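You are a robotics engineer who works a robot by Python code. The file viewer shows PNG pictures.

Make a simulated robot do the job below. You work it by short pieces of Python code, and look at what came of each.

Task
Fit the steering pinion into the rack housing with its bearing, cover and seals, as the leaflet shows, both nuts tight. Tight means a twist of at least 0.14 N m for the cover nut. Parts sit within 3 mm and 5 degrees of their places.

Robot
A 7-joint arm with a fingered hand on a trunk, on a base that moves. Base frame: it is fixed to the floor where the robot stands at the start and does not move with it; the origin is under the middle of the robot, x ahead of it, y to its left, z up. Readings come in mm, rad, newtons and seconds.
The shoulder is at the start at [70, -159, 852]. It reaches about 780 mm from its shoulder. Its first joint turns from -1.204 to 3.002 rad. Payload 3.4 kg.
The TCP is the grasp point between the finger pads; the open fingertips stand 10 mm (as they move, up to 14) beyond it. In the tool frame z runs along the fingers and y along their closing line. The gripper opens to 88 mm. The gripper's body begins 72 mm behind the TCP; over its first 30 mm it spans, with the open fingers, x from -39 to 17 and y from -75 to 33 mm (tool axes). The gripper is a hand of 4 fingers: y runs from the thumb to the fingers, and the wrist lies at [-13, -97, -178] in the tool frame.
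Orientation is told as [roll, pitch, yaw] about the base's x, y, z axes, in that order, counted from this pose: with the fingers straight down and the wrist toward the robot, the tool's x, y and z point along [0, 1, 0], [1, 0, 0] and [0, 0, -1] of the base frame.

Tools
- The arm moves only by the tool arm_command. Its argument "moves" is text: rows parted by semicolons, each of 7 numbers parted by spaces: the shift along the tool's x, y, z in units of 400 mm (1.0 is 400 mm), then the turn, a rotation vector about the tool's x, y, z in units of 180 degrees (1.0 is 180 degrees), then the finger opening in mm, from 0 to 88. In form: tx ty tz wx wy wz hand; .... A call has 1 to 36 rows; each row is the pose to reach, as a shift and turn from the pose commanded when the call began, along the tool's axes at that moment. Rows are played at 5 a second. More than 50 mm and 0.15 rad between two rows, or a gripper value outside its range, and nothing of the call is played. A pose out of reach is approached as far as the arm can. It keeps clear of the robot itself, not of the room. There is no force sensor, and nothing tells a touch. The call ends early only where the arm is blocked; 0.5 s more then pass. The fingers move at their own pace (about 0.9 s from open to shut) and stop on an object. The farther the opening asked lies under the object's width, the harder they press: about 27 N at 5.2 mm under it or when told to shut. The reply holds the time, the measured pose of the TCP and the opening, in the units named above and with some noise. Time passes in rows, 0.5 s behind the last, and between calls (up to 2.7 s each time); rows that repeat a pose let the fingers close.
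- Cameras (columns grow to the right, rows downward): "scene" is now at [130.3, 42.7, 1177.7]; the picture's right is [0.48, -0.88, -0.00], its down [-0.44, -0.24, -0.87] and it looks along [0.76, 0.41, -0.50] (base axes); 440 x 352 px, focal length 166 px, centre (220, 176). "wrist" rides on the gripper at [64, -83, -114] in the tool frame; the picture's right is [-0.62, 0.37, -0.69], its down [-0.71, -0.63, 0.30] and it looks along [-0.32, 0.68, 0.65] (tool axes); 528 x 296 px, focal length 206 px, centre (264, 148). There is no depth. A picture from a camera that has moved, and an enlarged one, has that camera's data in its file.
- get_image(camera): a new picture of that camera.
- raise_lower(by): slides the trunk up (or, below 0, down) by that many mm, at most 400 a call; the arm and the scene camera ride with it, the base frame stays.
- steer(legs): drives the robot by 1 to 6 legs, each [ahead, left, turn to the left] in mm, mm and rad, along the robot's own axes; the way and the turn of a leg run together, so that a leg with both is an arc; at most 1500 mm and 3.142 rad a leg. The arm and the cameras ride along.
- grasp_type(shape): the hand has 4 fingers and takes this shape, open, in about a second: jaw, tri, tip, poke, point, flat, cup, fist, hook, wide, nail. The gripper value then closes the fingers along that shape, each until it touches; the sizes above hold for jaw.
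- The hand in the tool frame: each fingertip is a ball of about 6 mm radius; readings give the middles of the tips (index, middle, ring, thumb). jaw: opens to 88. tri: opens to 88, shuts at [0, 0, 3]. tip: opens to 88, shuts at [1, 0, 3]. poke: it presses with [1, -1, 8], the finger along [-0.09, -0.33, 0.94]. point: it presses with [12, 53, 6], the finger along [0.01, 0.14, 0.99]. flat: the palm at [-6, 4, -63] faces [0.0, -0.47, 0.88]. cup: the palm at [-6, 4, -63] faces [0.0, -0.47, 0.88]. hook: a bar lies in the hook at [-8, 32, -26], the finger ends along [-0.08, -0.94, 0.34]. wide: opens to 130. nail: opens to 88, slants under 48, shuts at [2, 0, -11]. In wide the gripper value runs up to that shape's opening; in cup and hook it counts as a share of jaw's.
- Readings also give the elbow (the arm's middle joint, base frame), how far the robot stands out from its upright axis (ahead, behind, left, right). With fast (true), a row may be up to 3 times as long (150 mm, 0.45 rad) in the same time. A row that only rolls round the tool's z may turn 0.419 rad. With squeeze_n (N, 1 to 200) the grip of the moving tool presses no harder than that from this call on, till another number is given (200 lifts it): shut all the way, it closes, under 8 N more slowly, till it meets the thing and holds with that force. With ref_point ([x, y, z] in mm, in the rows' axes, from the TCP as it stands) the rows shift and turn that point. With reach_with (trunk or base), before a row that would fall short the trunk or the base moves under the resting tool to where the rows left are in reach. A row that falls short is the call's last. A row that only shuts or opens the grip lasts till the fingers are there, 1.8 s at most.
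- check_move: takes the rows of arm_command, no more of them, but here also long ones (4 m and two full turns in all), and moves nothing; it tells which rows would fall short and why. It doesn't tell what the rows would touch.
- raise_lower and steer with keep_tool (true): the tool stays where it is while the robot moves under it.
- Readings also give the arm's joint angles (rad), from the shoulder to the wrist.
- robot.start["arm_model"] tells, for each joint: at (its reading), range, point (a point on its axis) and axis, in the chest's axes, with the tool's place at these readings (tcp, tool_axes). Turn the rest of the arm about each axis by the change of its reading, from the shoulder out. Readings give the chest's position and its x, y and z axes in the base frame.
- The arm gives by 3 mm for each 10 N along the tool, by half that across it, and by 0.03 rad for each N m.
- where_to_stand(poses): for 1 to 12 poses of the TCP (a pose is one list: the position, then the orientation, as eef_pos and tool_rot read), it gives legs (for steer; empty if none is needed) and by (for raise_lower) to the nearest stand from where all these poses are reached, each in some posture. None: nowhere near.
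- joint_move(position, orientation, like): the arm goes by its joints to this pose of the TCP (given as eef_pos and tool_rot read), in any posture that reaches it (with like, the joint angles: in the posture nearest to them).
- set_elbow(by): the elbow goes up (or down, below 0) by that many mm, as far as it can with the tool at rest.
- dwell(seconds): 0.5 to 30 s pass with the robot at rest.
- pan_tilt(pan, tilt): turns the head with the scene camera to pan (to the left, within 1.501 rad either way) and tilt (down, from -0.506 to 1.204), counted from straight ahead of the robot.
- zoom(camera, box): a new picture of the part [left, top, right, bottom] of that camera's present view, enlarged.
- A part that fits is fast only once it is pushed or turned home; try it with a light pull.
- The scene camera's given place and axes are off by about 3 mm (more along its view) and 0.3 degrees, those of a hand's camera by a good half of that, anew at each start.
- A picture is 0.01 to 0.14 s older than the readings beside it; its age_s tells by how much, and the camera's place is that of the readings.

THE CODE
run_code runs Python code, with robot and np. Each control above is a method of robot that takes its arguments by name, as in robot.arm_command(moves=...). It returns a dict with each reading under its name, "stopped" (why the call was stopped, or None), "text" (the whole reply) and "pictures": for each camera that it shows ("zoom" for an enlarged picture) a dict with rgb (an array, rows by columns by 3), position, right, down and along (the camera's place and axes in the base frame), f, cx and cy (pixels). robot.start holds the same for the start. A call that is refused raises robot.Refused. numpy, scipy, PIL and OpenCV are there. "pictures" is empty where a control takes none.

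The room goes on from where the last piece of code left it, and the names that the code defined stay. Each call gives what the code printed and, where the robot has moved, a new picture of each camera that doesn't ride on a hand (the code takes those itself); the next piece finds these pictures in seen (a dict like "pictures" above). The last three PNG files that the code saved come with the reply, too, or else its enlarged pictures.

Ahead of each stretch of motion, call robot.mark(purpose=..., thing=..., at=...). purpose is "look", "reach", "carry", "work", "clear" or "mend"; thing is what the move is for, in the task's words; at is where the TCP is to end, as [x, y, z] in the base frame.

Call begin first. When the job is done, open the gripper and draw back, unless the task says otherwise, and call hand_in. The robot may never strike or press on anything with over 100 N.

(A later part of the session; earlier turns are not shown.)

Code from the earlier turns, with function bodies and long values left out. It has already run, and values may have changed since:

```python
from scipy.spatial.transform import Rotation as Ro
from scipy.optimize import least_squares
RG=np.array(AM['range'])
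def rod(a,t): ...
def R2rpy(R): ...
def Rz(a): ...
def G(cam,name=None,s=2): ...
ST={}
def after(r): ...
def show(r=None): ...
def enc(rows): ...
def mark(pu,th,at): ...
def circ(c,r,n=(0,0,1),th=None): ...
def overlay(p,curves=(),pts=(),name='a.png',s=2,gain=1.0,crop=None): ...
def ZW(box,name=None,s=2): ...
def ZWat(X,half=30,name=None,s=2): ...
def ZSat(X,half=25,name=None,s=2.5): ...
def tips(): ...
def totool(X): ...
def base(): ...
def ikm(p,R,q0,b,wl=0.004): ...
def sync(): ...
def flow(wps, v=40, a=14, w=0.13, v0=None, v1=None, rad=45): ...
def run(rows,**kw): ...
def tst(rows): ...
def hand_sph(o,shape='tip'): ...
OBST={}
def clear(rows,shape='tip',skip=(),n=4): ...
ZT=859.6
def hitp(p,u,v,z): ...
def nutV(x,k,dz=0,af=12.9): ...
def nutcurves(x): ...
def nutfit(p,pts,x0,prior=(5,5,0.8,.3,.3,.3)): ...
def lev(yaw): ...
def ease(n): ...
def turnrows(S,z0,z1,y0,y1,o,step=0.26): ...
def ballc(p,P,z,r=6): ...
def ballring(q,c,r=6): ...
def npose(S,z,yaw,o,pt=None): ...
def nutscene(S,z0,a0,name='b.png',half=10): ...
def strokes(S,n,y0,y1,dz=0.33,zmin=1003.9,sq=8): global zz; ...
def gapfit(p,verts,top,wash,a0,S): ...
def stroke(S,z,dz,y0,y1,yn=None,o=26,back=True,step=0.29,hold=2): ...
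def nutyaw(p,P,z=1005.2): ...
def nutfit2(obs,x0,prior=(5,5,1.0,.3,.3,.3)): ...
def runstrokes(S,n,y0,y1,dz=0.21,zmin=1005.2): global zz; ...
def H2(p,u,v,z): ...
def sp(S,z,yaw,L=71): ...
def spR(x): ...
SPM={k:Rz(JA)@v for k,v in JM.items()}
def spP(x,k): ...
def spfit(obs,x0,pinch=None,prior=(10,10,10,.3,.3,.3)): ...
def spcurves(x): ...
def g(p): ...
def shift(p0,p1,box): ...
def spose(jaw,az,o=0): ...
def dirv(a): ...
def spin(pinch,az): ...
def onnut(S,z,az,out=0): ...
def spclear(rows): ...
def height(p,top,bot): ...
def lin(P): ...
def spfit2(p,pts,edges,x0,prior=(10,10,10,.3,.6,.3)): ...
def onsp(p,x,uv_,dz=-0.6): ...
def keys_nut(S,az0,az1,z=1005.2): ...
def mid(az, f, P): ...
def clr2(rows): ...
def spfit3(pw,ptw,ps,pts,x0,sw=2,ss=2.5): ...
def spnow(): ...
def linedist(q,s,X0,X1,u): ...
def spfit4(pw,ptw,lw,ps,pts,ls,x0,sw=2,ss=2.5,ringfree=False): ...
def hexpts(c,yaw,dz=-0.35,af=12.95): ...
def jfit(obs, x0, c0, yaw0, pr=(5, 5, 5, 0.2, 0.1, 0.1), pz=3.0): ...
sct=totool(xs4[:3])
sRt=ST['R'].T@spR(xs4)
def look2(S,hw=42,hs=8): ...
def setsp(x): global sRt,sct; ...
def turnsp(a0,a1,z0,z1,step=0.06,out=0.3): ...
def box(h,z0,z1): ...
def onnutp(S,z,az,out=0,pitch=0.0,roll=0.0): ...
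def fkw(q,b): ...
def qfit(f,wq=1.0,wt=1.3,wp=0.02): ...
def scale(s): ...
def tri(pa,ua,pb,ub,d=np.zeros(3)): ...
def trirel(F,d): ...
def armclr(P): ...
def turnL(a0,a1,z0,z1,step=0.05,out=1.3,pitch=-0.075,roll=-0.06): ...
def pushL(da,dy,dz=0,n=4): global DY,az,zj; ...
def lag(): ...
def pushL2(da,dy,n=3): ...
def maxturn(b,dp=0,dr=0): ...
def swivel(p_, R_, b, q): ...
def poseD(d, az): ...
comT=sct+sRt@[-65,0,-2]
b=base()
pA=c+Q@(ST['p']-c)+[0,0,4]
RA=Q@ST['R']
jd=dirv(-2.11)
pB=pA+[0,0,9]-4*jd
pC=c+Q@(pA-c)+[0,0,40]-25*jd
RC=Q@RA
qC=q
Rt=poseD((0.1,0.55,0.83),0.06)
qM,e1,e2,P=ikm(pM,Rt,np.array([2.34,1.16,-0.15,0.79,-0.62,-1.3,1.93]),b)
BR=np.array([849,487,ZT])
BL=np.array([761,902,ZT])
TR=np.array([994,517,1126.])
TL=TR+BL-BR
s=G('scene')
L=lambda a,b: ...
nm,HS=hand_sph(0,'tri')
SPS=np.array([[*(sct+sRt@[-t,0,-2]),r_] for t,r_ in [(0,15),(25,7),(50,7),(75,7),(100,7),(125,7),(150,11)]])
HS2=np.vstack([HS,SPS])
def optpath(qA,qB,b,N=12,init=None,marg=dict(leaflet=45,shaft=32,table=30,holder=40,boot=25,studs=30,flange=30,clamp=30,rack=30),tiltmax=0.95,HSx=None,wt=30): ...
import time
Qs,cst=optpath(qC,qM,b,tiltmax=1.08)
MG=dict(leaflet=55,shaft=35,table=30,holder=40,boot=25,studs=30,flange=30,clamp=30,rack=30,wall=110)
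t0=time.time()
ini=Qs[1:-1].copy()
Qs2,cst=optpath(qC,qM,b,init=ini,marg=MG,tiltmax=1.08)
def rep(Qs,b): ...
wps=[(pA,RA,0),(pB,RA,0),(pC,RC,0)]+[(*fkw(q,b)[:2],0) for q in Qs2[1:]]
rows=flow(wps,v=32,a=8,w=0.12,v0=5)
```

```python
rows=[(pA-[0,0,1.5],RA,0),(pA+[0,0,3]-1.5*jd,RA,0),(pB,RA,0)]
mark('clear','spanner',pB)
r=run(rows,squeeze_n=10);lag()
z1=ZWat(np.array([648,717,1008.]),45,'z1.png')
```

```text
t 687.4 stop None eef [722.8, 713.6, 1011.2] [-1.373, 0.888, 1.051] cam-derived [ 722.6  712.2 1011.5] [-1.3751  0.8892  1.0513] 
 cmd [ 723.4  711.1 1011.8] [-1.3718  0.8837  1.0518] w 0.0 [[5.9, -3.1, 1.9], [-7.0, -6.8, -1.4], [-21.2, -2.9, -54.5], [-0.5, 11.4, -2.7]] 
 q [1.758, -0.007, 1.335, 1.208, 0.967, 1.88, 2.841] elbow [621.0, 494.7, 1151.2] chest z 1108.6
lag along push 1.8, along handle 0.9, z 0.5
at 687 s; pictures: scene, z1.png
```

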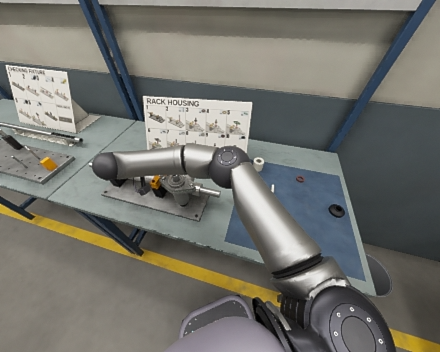

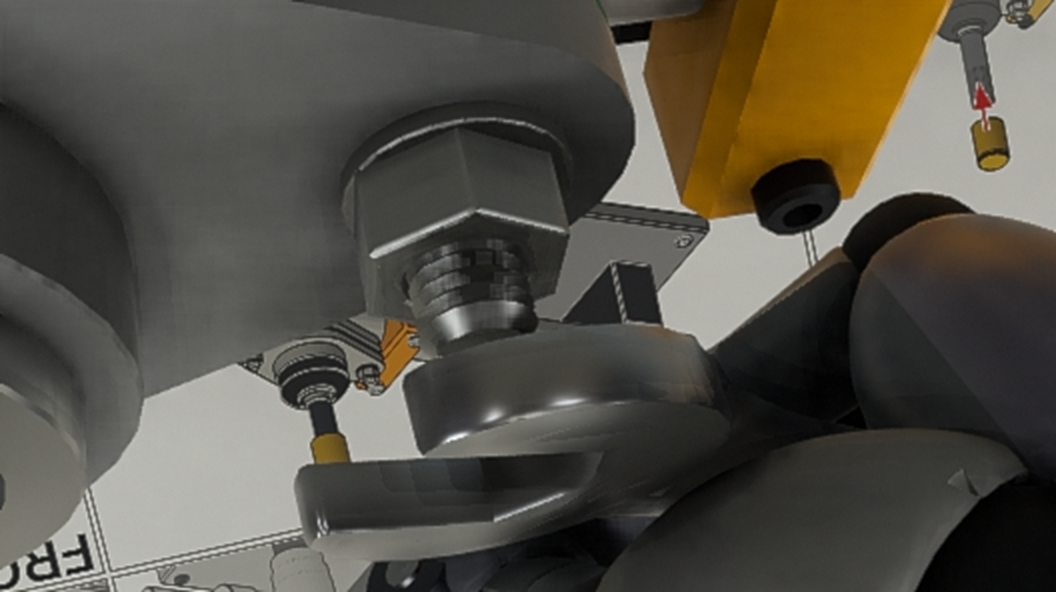

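```python
q0=np.array(ST['r']['joint angles']);b=base()
pC=pC+[0,0,12]
qC,_,_,_=ikm(pC,RC,q0,b)
pM=np.array([965,130,900])-Rt@comT-70*dirv(b[2])+[0,0,65]
qM,e1,e2,P=ikm(pM,Rt,qM,b);print(pM,qM.round(2),e1)
MG=dict(leaflet=55,shaft=45,table=60,holder=60,boot=45,studs=30,flange=30,clamp=30,rack=40,wall=110)
Qs3,cst=optpath(qC,qM,b,init=Qs2[1:-1],marg=MG,tiltmax=1.08);rep(Qs3,b)
wps=[(pC,RC,0)]+[(*fkw(q,b)[:2],0) for q in Qs3[1:]]
rows=flow(wps,v=32,a=8,w=0.12,v0=8)
print(len(rows),clr2(rows[3:]));print(robot.check_move(moves=enc(rows))['text'][:600])
print([round(np.linalg.norm(Ro.from_matrix(ST['R'].T@R_).as_rotvec()),2) for p_,R_,o in rows])
```

```text
[941.71466526 120.07330252 936.64428185] [ 2.52  1.06 -0.35  0.8  -0.53 -1.39  1.9 ] 0.0004277955939382973
[1.86 0.02 1.34 1.24 0.98 1.7  2.65] [ 733.  747. 1055.] [-0.05 -0.13 -2.18] wr [ 561.  769. 1160.] el [ 619.  482. 1183.] (91.0, 341.0) (40.8, 'shaft', 'cam') (50.4, 'studs')
[2.1  0.17 1.22 1.32 1.29 1.49 2.68] [ 764.  721. 1102.] [-0.26 -0.08 -2.16] wr [ 609.  726. 1233.] el [ 629.  433. 1242.] (139.0, 344.0) (39.0, 'shaft', 'cam') (49.5, 'shaft')
[2.32 0.29 1.   1.52 1.45 1.29 2.68] [ 782.  684. 1112.] [-0.27 -0.08 -2.09] wr [ 628.  676. 1245.] el [ 625.  385. 1284.] (146.0, 342.0) (58.1, 'shaft', 'palm') (58.8, 'shaft')
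[2.51 0.34 0.75 1.73 1.48 1.06 2.63] [ 801.  646. 1102.] [-0.19 -0.11 -1.97] wr [ 642.  627. 1226.] el [ 610.  349. 1314.] (132.0, 330.0) (47.3, 'shaft', 'palm') (88.5, 'shaft')
[2.66 0.33 0.47 1.91 1.38 0.81 2.54] [ 824.  606. 1083.] [-0.05 -0.23 -1.81] wr [ 658.  575. 1195.] el [ 589.  327. 1335.] (128.0, 310.0) (60.9, 'shaft', 'wrist') (97.7, 'leaflet')
[2.77 0.28 0.2  2.06 1.17 0.55 2.4 ] [ 848.  560. 1061.] [ 0.09 -0.46 -1.61] wr [ 681.  516. 1167.] el [ 569.  316. 1350.] (162.0, 288.0) (73.8, 'leaflet', 'itip') (82.3, 'leaflet')
[ 2.83  0.24 -0.08  2.12  0.9   0.29  2.25] [ 870.  508. 1041.] [ 0.12 -0.74 -1.38] wr [ 710.  452. 1153.] el [ 555.  310. 1358.] (222.0, 267.0) (54.3, 'leaflet', 'itip') (71.5, 'leaflet')
[ 2.83  0.24 -0.33  2.07  0.6   0.    2.1 ] [ 891.  450. 1022.] [-0.07 -0.97 -0.99] wr [ 749.  389. 1154.] el [ 556.  303. 1358.] (293.0, 257.0) (54.6, 'leaflet', 'itip') (68.2, 'leaflet')
[ 2.82  0.32 -0.51  1.92  0.32 -0.3   1.99] [ 909.  390. 1006.] [-0.44 -1.01 -0.46] wr [ 795.  328. 1162.] el [ 573.  282. 1348.] (367.0, 265.0) (95.6, 'holder', 'itip') (66.8, 'table')
[ 2.79  0.47 -0.59  1.69  0.07 -0.61  1.93] [923. 328. 990.] [-0.71 -0.9  -0.09] wr [ 843.  270. 1168.] el [ 598.  251. 1328.] (429.0, 286.0) (115.2, 'table', 'idip') (66.9, 'table')
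[ 2.72  0.64 -0.59  1.42 -0.16 -0.9   1.89] [935. 262. 973.] [-0.88 -0.74  0.14] wr [ 889.  221. 1166.] el [ 625.  223. 1295.] (468.0, 314.0) (101.1, 'table', 'itip') (69.5, 'table')
[ 2.63  0.83 -0.51  1.12 -0.37 -1.18  1.88] [941. 193. 956.] [-0.97 -0.58  0.2 ] wr [ 924.  171. 1157.] el [ 648.  196. 1252.] (488.0, 352.0) (85.1, 'table', 'itip') (52.5, 'boot')
[ 2.52  1.06 -0.35  0.8  -0.53 -1.39  1.9 ] [942. 120. 937.] [-0.97 -0.49  0.06] wr [ 940.  101. 1139.] el [ 659.  164. 1198.] (506.0, 413.0) (65.2, 'table', 'itip') (50.9, 'boot')
33 ([(29.0, 'shaft', 'cam', 1), (49.4, 'leaflet', 'itip', 15), (63.7, 'studs', 'iprox', 0)], [(46.4, 'shaft', 1), (47.3, 'boot', 27), (62.5, 'studs', 0)])
every row is in reach
fingertips at the last pose, as now bent (base frame): [[951.0, 123.0, 935.0], [939.0, 130.0, 941.0], [916.0, 106.0, 985.0], [939.0, 114.0, 931.0]]
[np.float64(0.03), np.float64(0.09), np.float64(0.18), np.float64(0.25), np.float64(0.29), np.float64(0.34), np.float64(0.39), np.float64(0.44), np.float64(0.5), np.float64(0.58), np.float64(0.67), np.float64(0.76), np.float64(0.86), np.float64(0.96), np.float64(1.07), np.float64(1.18), np.float64(1.29), np.float64(1.41), np.float64(1.52), np.float64(1.64), np.float64(1.75), np.float64(1.86), np.float64(1.97), np.float64(2.07), np.float64(2.16), np.float64(2.24), np.float64(2.3), np.float64(2.34), np.float64(2.37), np.float64(2.35), np.float64(2.32), np.float64(2.3), np.float64(2.3)]
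at 687 s; pictures: scene
```

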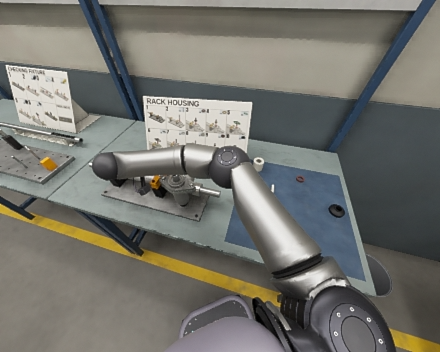

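```python
mark('carry','spanner',rows[-1][0])
r=run(rows,squeeze_n=10)
w=G('wrist','w.png');s=G('scene','s.png',2.5)
```

```text
t 695.1 stop None eef [943.9, 124.6, 934.9] [-0.121, 0.582, -2.137] cam-derived [944.1 123.4 935.6] [-0.1194  0.5823 -2.1349] 
 cmd [941.7 120.1 936.6] [-0.1199  0.5819 -2.1361] w 0.0 [[6.2, -2.3, 1.6], [-8.4, -5.3, 0.0], [-20.9, -4.6, -54.4], [-0.5, 11.4, -2.7]] 
 q [2.058, 1.443, 1.093, 0.822, 1.609, 1.731, -1.016] elbow [646.0, 118.9, 1126.2] chest z 1108.0
at 695 s; pictures: scene, w.png, s.png
```

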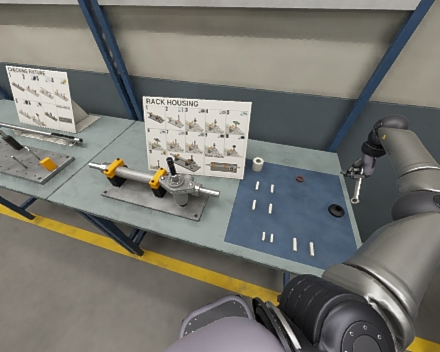

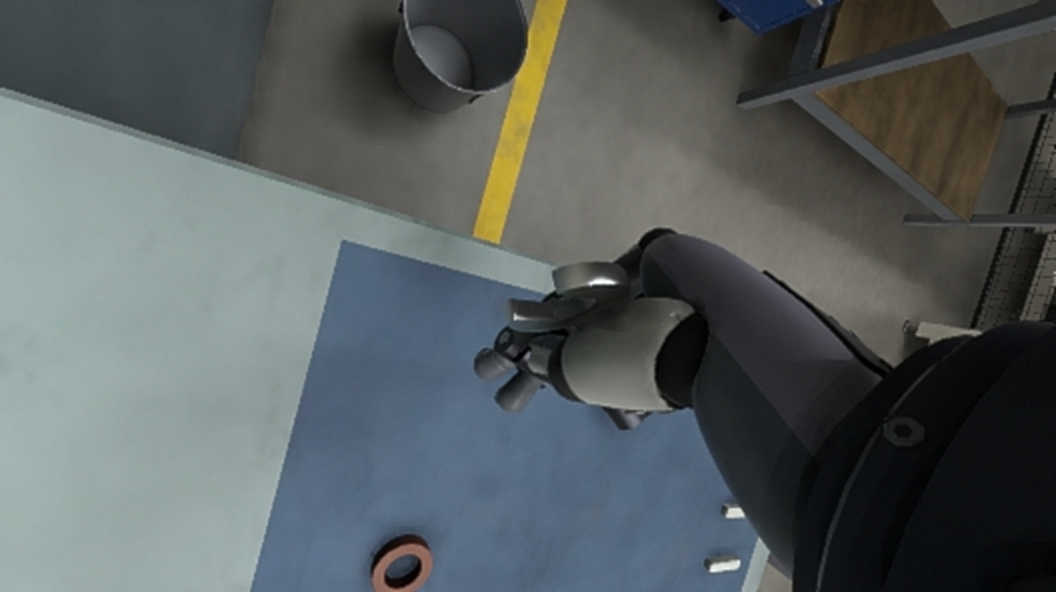

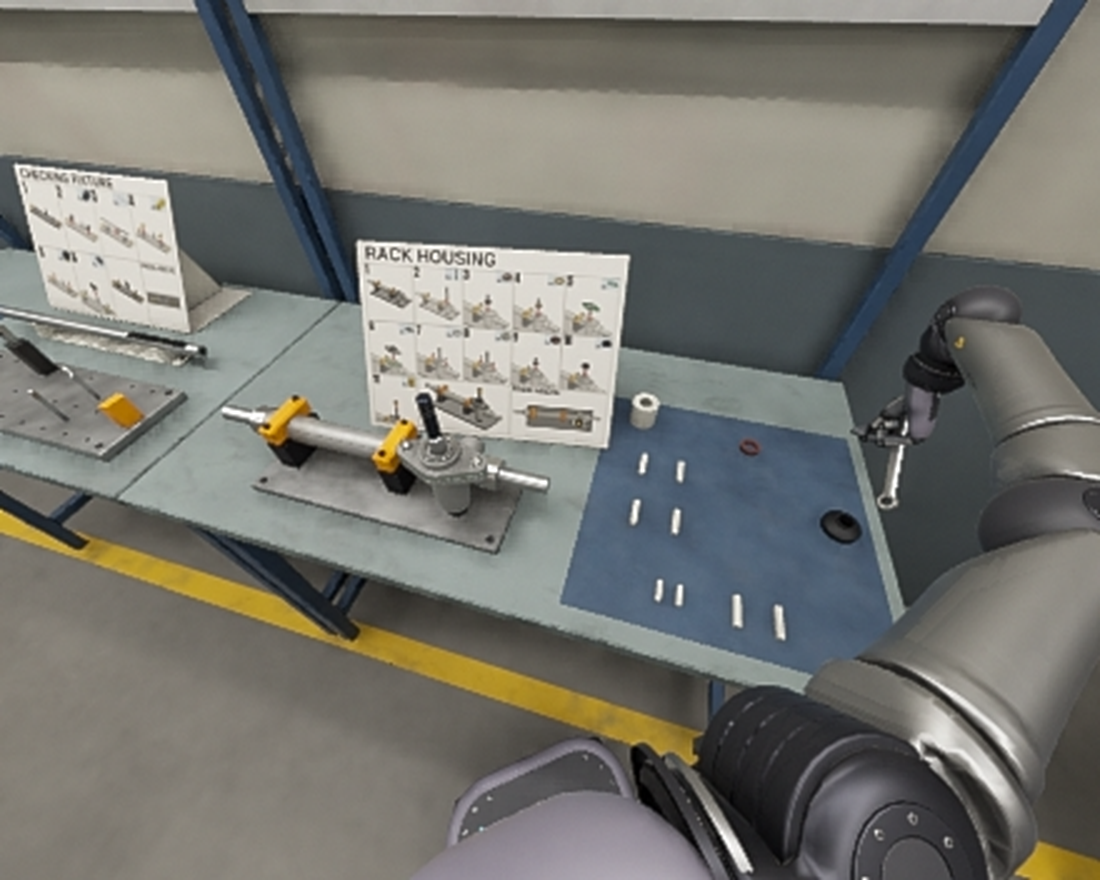

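```python
mark('carry','spanner',ST['m']+70*dirv(base()[2]))
r=robot.steer(legs=[[70,0,0]]);after(r);sync();show(r);print(base())
a=ZSat(ST['p']+ST['R']@comT+[0,0,-10],32,'a.png',2.5)
w=ZW([200,70,400,230],'b.png',2)
```

```text
t 696.7 stop None eef [997.1, 168.9, 934.9] [-0.121, 0.582, -2.137] cam-derived [997.6 168.9 935.8] [-0.1197  0.579  -2.1371] 
 cmd [997.3 168.9 935.3] [-0.1204  0.5805 -2.1371] w 0.0 [[6.2, -2.3, 1.6], [-8.4, -5.3, 0.0], [-20.9, -4.6, -54.4], [-0.5, 11.4, -2.7]] 
 q [2.058, 1.443, 1.093, 0.822, 1.609, 1.731, -1.016] elbow [702.5, 163.6, 1126.1] chest z 1107.6
(325.1, 411.5, np.float64(0.6951223745069866), 1107.6)
at 697 s; pictures: scene, a.png, b.png
```

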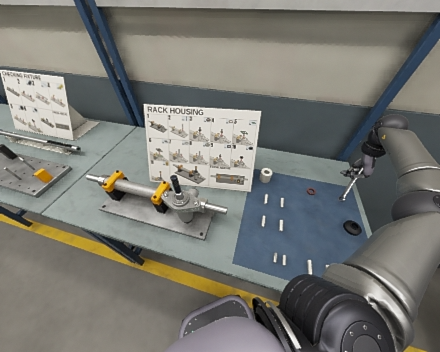

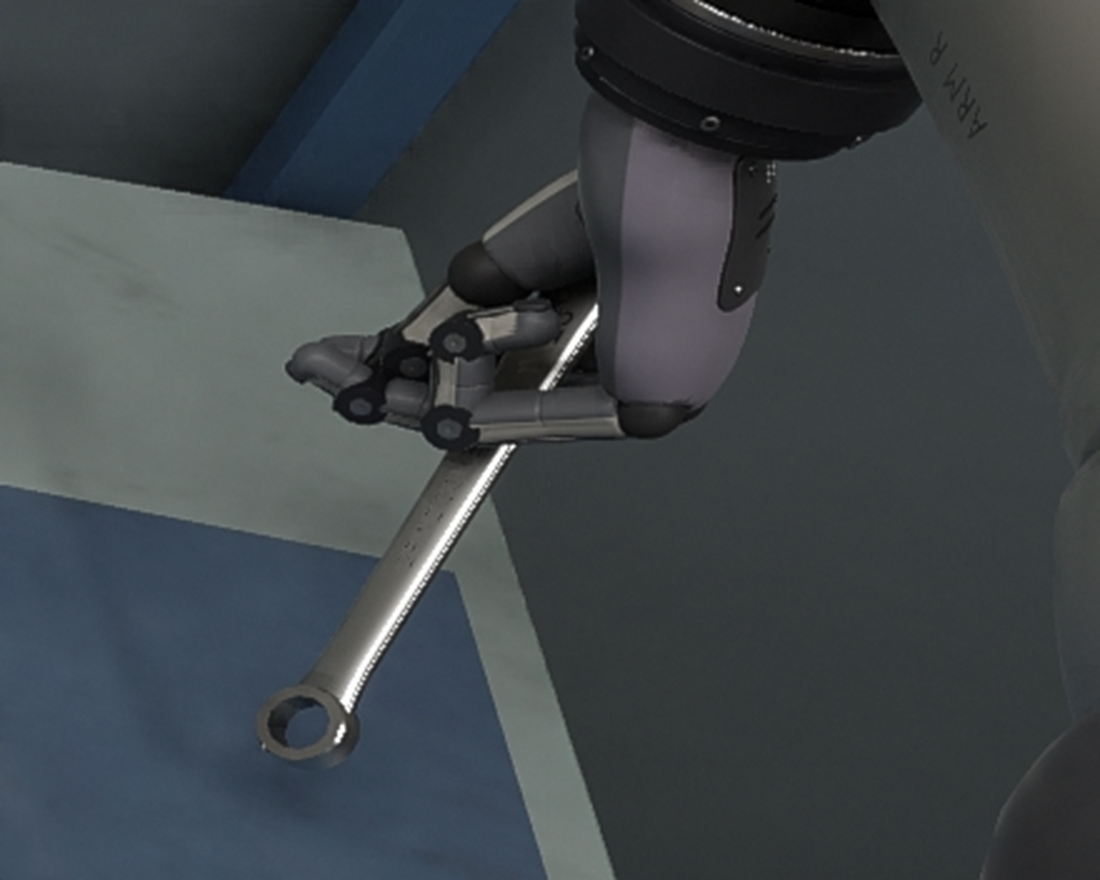

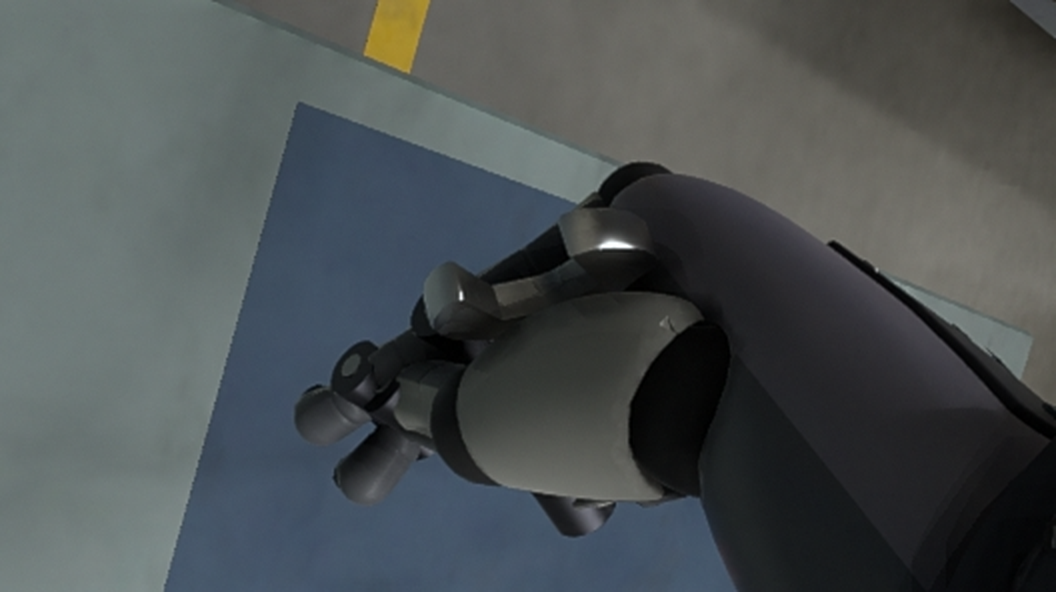

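```python
x=spnow();print(x.round(2),spP(x,'ring').round(1));print({k:v.round(1).tolist() for k,v in SPM.items()})
overlay(a,spcurves(x),list(tips()),'a.png',2.5);overlay(w,spcurves(x),list(tips()),'b.png',2)
sa,wa=a,w
```

```text
[1023.49  139.09  995.32    0.06   -0.97   -0.49] [891.2 132.6 925.8]
{'A': [8.3, 10.2, 0.0], 'B': [-5.9, 5.9, 0.0], 'C': [-2.1, -8.1, 0.0], 'D': [12.0, -4.7, 0.0], 'T': [-7.5, -1.6, 0.0], 'ring': [-149.6, 0.0, 1.7], 'pinch': [-70.2, 0.0, -0.6], 'Ab': [8.3, 10.2, -4.9], 'Bb': [-5.9, 5.9, -4.9], 'Cb': [-2.1, -8.1, -4.9], 'Db': [12.0, -4.7, -4.9], 'E': [-66.5, 0.0, -0.6]}
at 697 s; pictures: a.png, b.png
```

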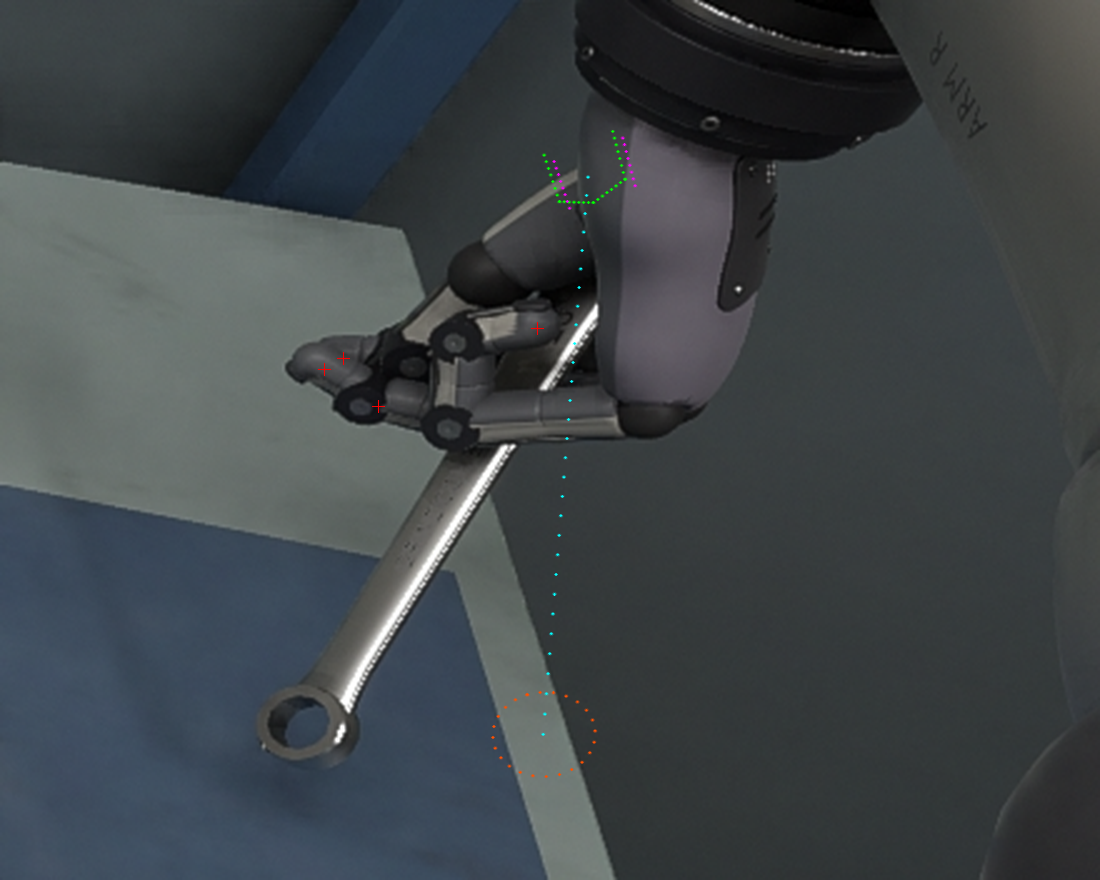

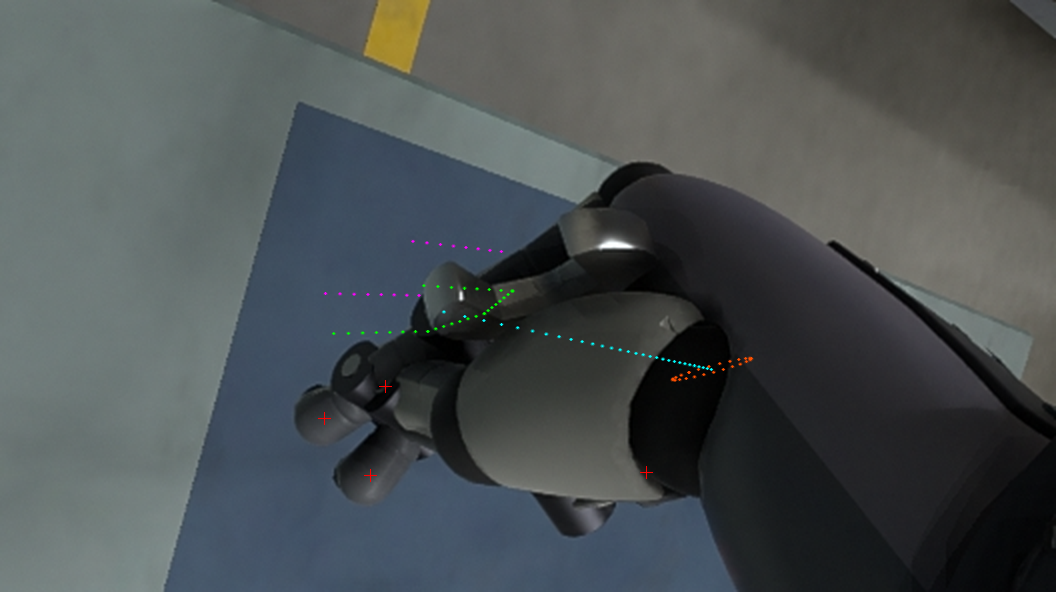

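```python
x1,d_,res=spfit4(wa,dict(A=(622,250),Ab=(612,212),D=(463,318),Db=(459,270)),[],sa,dict(ring=(299,722)),[(445,500),(360,640),(540,350)],x+[0,0,0,-0.3,0,-0.2])
print(x1.round(2),d_.round(1),res.round(1));print('ring',spP(x1,'ring').round(1),'tool',totool(x1[:3]).round(1),(ST['R'].T@spR(x1)).round(2))
overlay(sa,spcurves(x1),list(tips()),'a.png',2.5);overlay(wa,spcurves(x1),list(tips()),'b.png',2)
```

```text
[1009.09  134.91  994.15   -0.42   -3.58   -0.28] [-13.3   2.2 -13.5   0.   -0. ] [-12.7 -10.1  -0.8  14.8   3.  -17.6  10.4  12.1   3.   -0.7  -0.4  -2.9   0.6]
ring [877.8 192.9 952. ] tool [ 20.6 -13.5 -64.4] [[ 0.93 -0.08  0.37]
 [-0.27  0.54  0.8 ]
 [-0.26 -0.84  0.48]]
at 697 s; pictures: a.png, b.png
```

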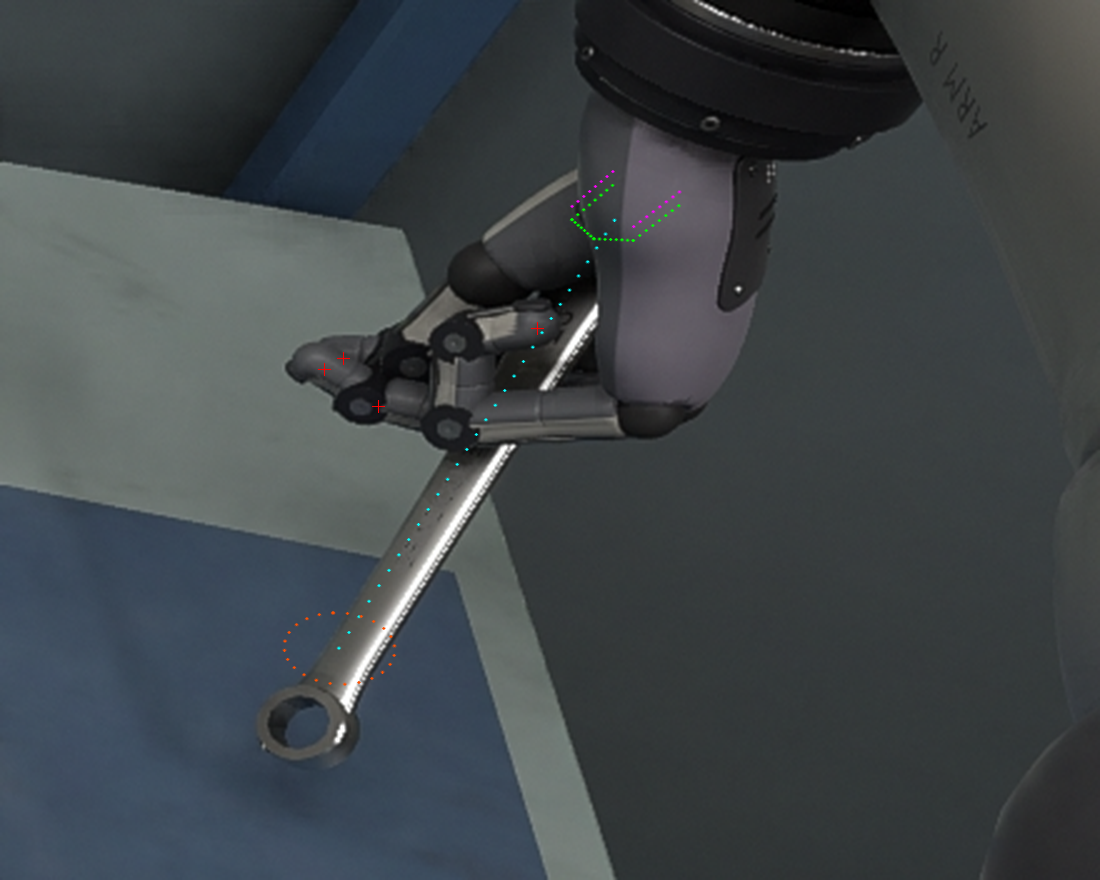

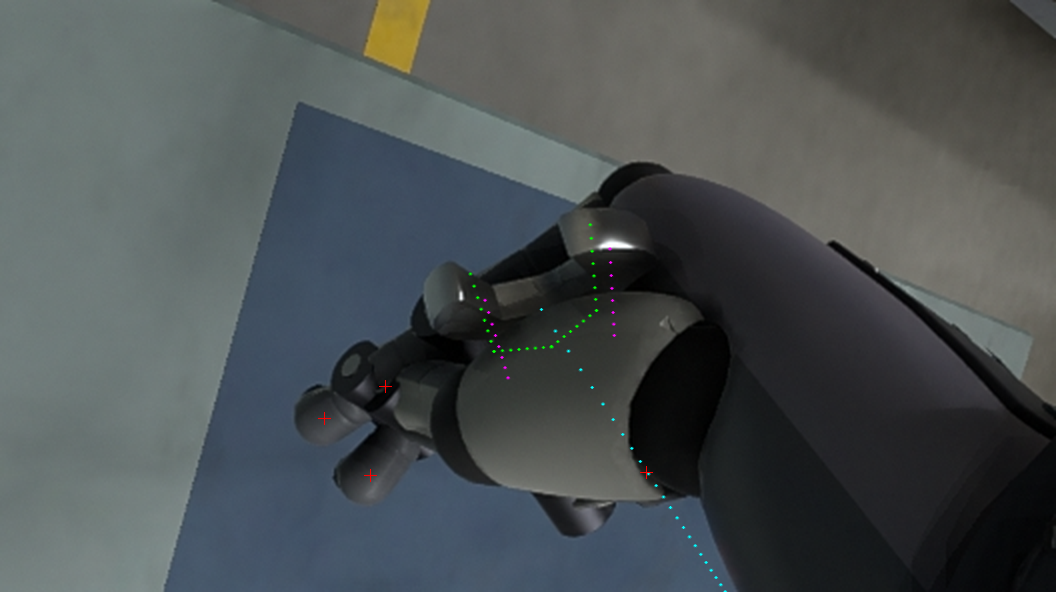

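```python
x1,d_,res=spfit4(wa,dict(D=(600,246),Db=(592,212),A=(470,318),Ab=(465,275)),[],sa,dict(ring=(299,722)),[(445,500),(360,640),(540,350)],x+[0,0,0,-0.3,0,-0.2])
print(x1.round(2),d_.round(1),res.round(1));print('ring',spP(x1,'ring').round(1),'tool',totool(x1[:3]).round(1),(ST['R'].T@spR(x1)).round(2))
overlay(sa,spcurves(x1),list(tips()),'a.png',2.5);overlay(wa,spcurves(x1),list(tips()),'b.png',2)
```

```text
[1010.22  133.3   999.32   -0.33   -0.61   -0.71] [-2.9  1.4 -3.5  0.  -0. ] [ 1.5  2.  -2.8  0.1  2.6 -2.1 -1.3 -0.   0.8 -0.2  0.3 -1.1  0.2]
ring [902.7 171.4 902.5] tool [ 21.8 -15.8 -69.3] [[ 0.68  0.28 -0.68]
 [-0.51 -0.5  -0.7 ]
 [-0.54  0.82 -0.2 ]]
at 697 s; pictures: a.png, b.png
```

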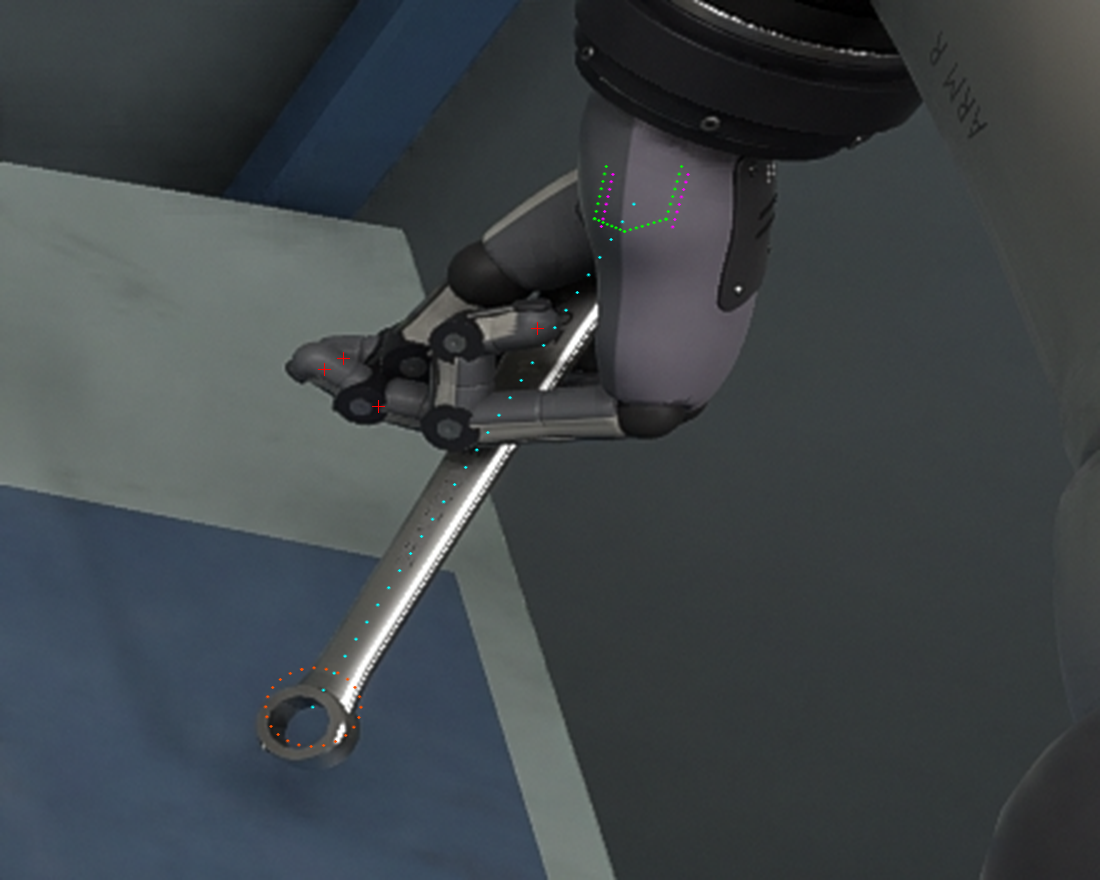

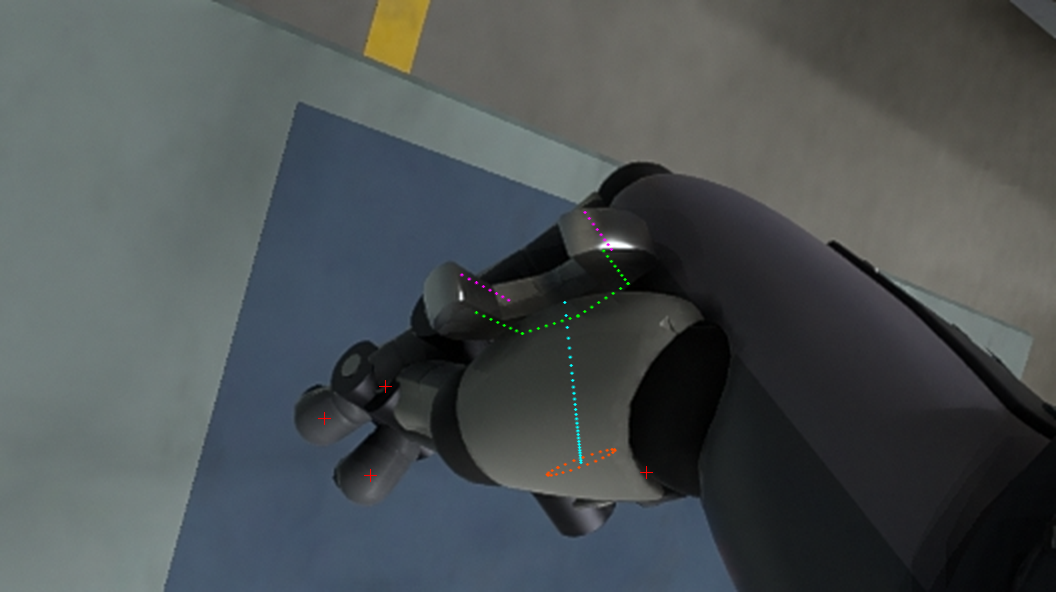

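```python
x1=x1+[-1.5,0.7,-2,0,0,0];setsp(x1);b=base();q0=np.array(ST['r']['joint angles'])
Wt=sct+sRt@[-54,0,-2]
def swung(th):
    Rp=sRt@rod(np.array([0,0,1.]),th);return Wt-Rp@[-54,0,-2],Rp
def ringlow(p,R,ct,Rt_):
    Rp=R@Rt_;c_=p+R@ct+Rp@SPM['ring'];X=np.vstack([circ(c_,10.4,Rp[:,2]),circ(c_-8*Rp[:,2],10.4,Rp[:,2])]);return X[X[:,2].argmin()],c_-4*Rp[:,2]
def poseD2(d,az,h):
    d=np.array(d,float);d/=np.linalg.norm(d);h=h-(h@d)*d;h/=np.linalg.norm(h);return Rz(az)@np.c_[h,np.cross(-d,h),-d].T
print('now',ringlow(ST['p'],ST['R'],sct,sRt))
for d in [(0.15,0.55,0.82),(0.22,0.55,0.8),(0.28,0.52,0.8)]:
  for th in (0.25,0.35):
    ct,Rt_=swung(th);R=poseD2(d,0.0,Rt_[:,0]);lo,c_=ringlow(np.zeros(3),R,ct,Rt_);p=np.array([880-c_[0],130-c_[1],ZT-lo[2]])
    q,e1,e2,P=ikm(p,R,q0,b)
    print(d,th,p.round(1),R2rpy(R).round(2),'hand clr',clear([(p,R,0)],'tri',n=1),'com h',round((p+R@(ct+Rt_@[-65,0,-2]))[2]-ZT),q.round(2),round(e1,1),tst([(p,R,0)]))
```

```text
now (array([901.20372053, 172.23589286, 887.37573196]), array([902.48406751, 169.21005941, 898.02303413]))
(0.15, 0.55, 0.82) 0.25 [986.2 156.6 891.2] [-0.18  0.58 -2.06] hand clr [(19.4, 'table', 'itip', 0)] com h 52 [ 1.93  1.43  1.01  0.74  1.76  1.63 -1.2 ] 0.0 every row is in reach
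(0.15, 0.55, 0.82) 0.35 [991.3 154.6 885.4] [-0.18  0.58 -2.15] hand clr [(13.6, 'table', 'itip', 0)] com h 47 [ 1.87  1.4   1.02  0.68  1.81  1.61 -1.15] 0.0 every row is in reach
(0.22, 0.55, 0.8) 0.25 [986.8 158.  885.3] [-0.27  0.59 -2.09] hand clr [(13.0, 'table', 'itip', 0)] com h 47 [ 1.73  1.3   1.07  0.48  1.91  1.68 -1.36] 0.0 every row is in reach
(0.22, 0.55, 0.8) 0.35 [991.5 156.2 879.7] [-0.27  0.59 -2.18] hand clr [(7.3, 'table', 'itip', 0)] com h 42 [ 1.63  1.25  1.14  0.37  1.94  1.68 -1.33] 0.0 every row is in reach
(0.28, 0.52, 0.8) 0.25 [987.6 158.  877.9] [-0.34  0.55 -2.13] hand clr [(5.3, 'table', 'itip', 0)] com h 42 [ 1.56  1.15  1.07  0.2   2.03  1.73 -1.48] 1.6 would fall short: row 1 (row 1: the arm is stretched; short by 10.0 mm and 0.035 rad; no clear posture reaches the last pose from here; it d
(0.28, 0.52, 0.8) 0.35 [991.9 156.3 872.1] [-0.34  0.55 -2.21] hand clr [(-0.5, 'table', 'itip', 0)] com h 37 [ 1.53  1.16  1.1   0.2   2.04  1.71 -1.4 ] 2.3 would fall short: row 1 (row 1: the arm is stretched; short by 16.0 mm and 0.052 rad; no clear posture reaches the last pose from here; it d
at 697 s; pictures: scene
```

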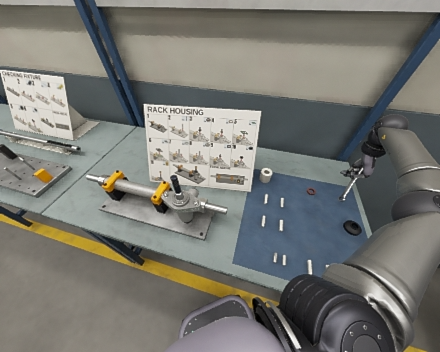

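```python
ct,Rt_=swung(0.3);Rs_=poseD2((0.21,0.55,0.81),0.0,Rt_[:,0])
def ringpose(th,R,xy=(879,130)):
    ct,Rt_=swung(th);lo,c_=ringlow(np.zeros(3),R,ct,Rt_);return np.array([xy[0]-c_[0],xy[1]-c_[1],ZT-lo[2]])
print([ringpose(t,Rs_).round(1) for t in (0,.1,.2,.3)])
rows=flow([(ringpose(0,Rs_)+[0,-1,4],Rs_,0)],v=14,a=6,v1=3)+[(ringpose(t,Rs_),Rs_,0) for t in (0.0,0.05,0.11,0.17,0.23,0.28,0.3)]
print(clear(rows,'tri',n=2),tst(rows))
mark('carry','spanner',rows[-1][0])
r=run(rows,squeeze_n=10)
sa=ZSat(ST['p']+[-35,-15,15],32,'a.png',2.5);wa=ZW([200,70,400,230],'b.png',2)
```

```text
[array([976.7, 135.4, 898.3]), array([981.4, 142.4, 893.8]), array([985.2, 149.5, 888.7]), array([988.2, 156.7, 883.2])]
[(11.0, 'table', 'itip', 12), (58.4, 'wall', 'cam', 12)] every row is in reach
t 699.7 stop None eef [989.8, 156.8, 883.5] [-0.256, 0.582, -2.129] cam-derived [989.6 156.6 884.1] [-0.2573  0.5815 -2.1299] 
 cmd [988.2 156.7 883.2] [-0.2537  0.5815 -2.1308] w 0.0 [[6.2, -2.3, 1.6], [-8.4, -5.3, 0.0], [-21.6, -3.2, -55.0], [-0.5, 11.4, -2.7]] 
 q [1.768, 1.312, 1.028, 0.513, 1.915, 1.662, -1.299] elbow [724.5, 192.6, 1112.5] chest z 1107.6
at 700 s; pictures: scene, a.png, b.png
```

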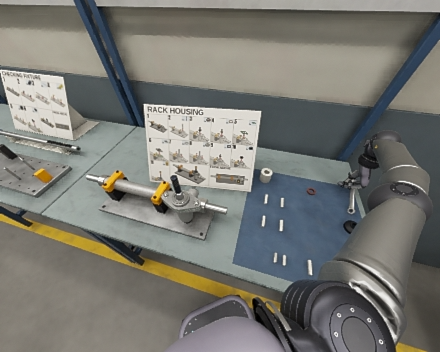

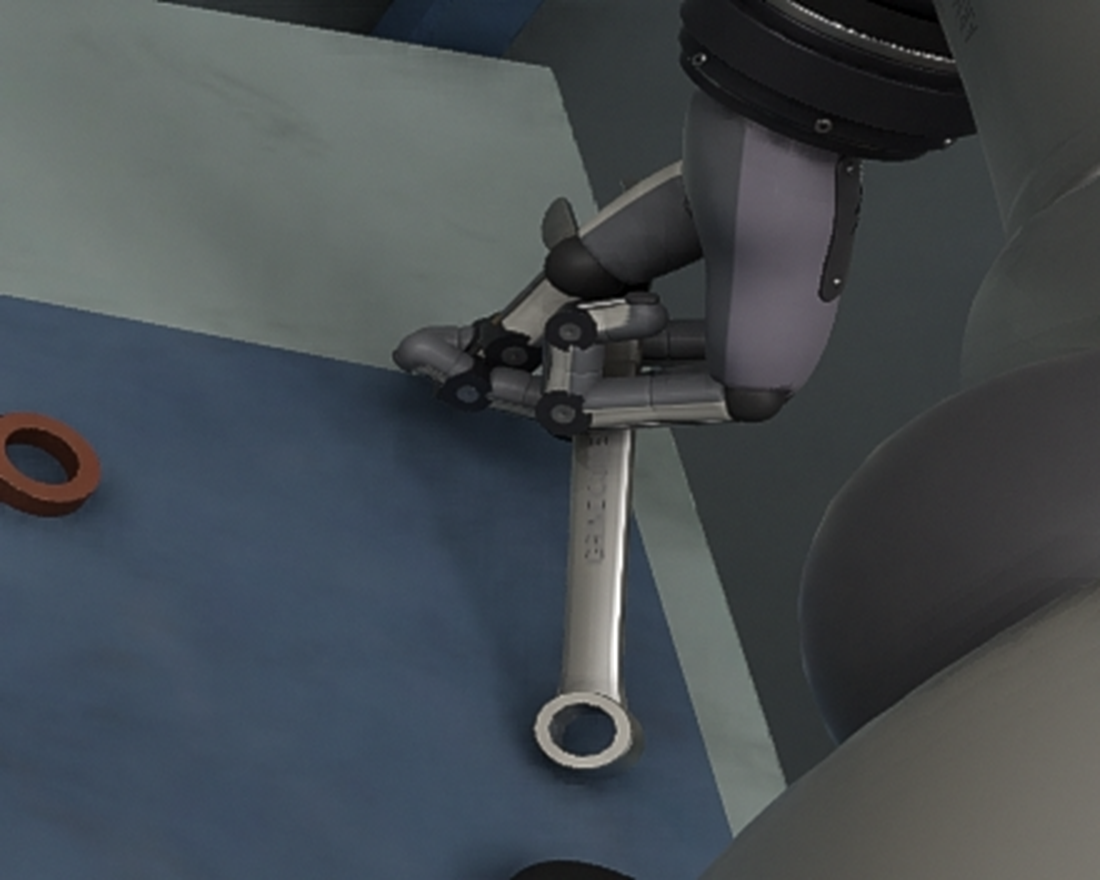

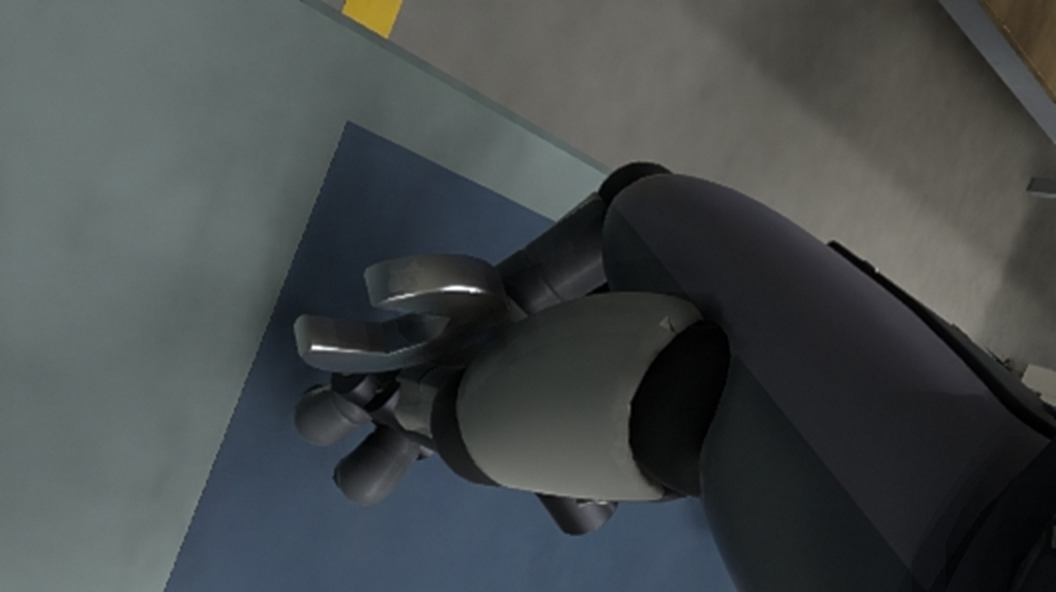

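```python
x2,d_,res=spfit4(wa,dict(D=(381,303),Db=(370,268),A=(305,355),Ab=(298,320)),[],sa,dict(ring=(584,731)),[(598,450),(592,650)],spnow()+[10,0,-20,0.3,0,0.3])
print(x2.round(2),d_.round(1),res.round(1),'ring',spP(x2,'ring').round(1))
p=ST['p'].copy();R=ST['R']
for o in (6,12,18,24,30): print(o,clear([(p,R,o)],'tri',n=1))
rows=[(p+[0,0,0.0],R,8),(p+[0,1,0.5],R,13),(p+[0,3,1.5],R,19),(p+[0,3,1.5],R,19)]
print(clear(rows,'tri',n=1))
mark('clear','spanner',rows[-1][0])
r=run(rows)
sa=ZSat(ST['p']+[-35,-15,10],32,'a.png',2.5);wa=ZW([150,70,400,230],'b.png',2)
```

```text
[1017.61  131.13  926.08    0.03   -0.78   -0.38] [ 0.5  1.6 -0.6  0.   0. ] [-0.4  0.3  0.  -0.2  0.3 -0.2 -0.   0.2  0.2  0.   0.6 -0.6] ring [878.5 127.5 871.2]
6 [(9.4, 'table', 'itip', 0)]
12 [(7.7, 'table', 'itip', 0)]
18 [(6.1, 'table', 'itip', 0)]
24 [(4.4, 'table', 'itip', 0)]
30 [(2.8, 'table', 'itip', 0)]
[(7.3, 'table', 'itip', 3)]
t 701.6 stop None eef [989.2, 160.5, 885.7] [-0.256, 0.582, -2.129] cam-derived [991.  159.7 885.5] [-0.2564  0.5824 -2.1296] 
 cmd [988.2 159.7 884.7] [-0.2537  0.5815 -2.1308] w 18.1 [[8.3, 16.0, 4.7], [-6.8, 15.3, 3.8], [-21.0, -6.2, -46.1], [0.5, -17.1, 2.8]] 
 q [1.778, 1.314, 1.028, 0.529, 1.908, 1.663, -1.285] elbow [720.4, 195.0, 1113.9] chest z 1107.6
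at 702 s; pictures: scene, a.png, b.png
```

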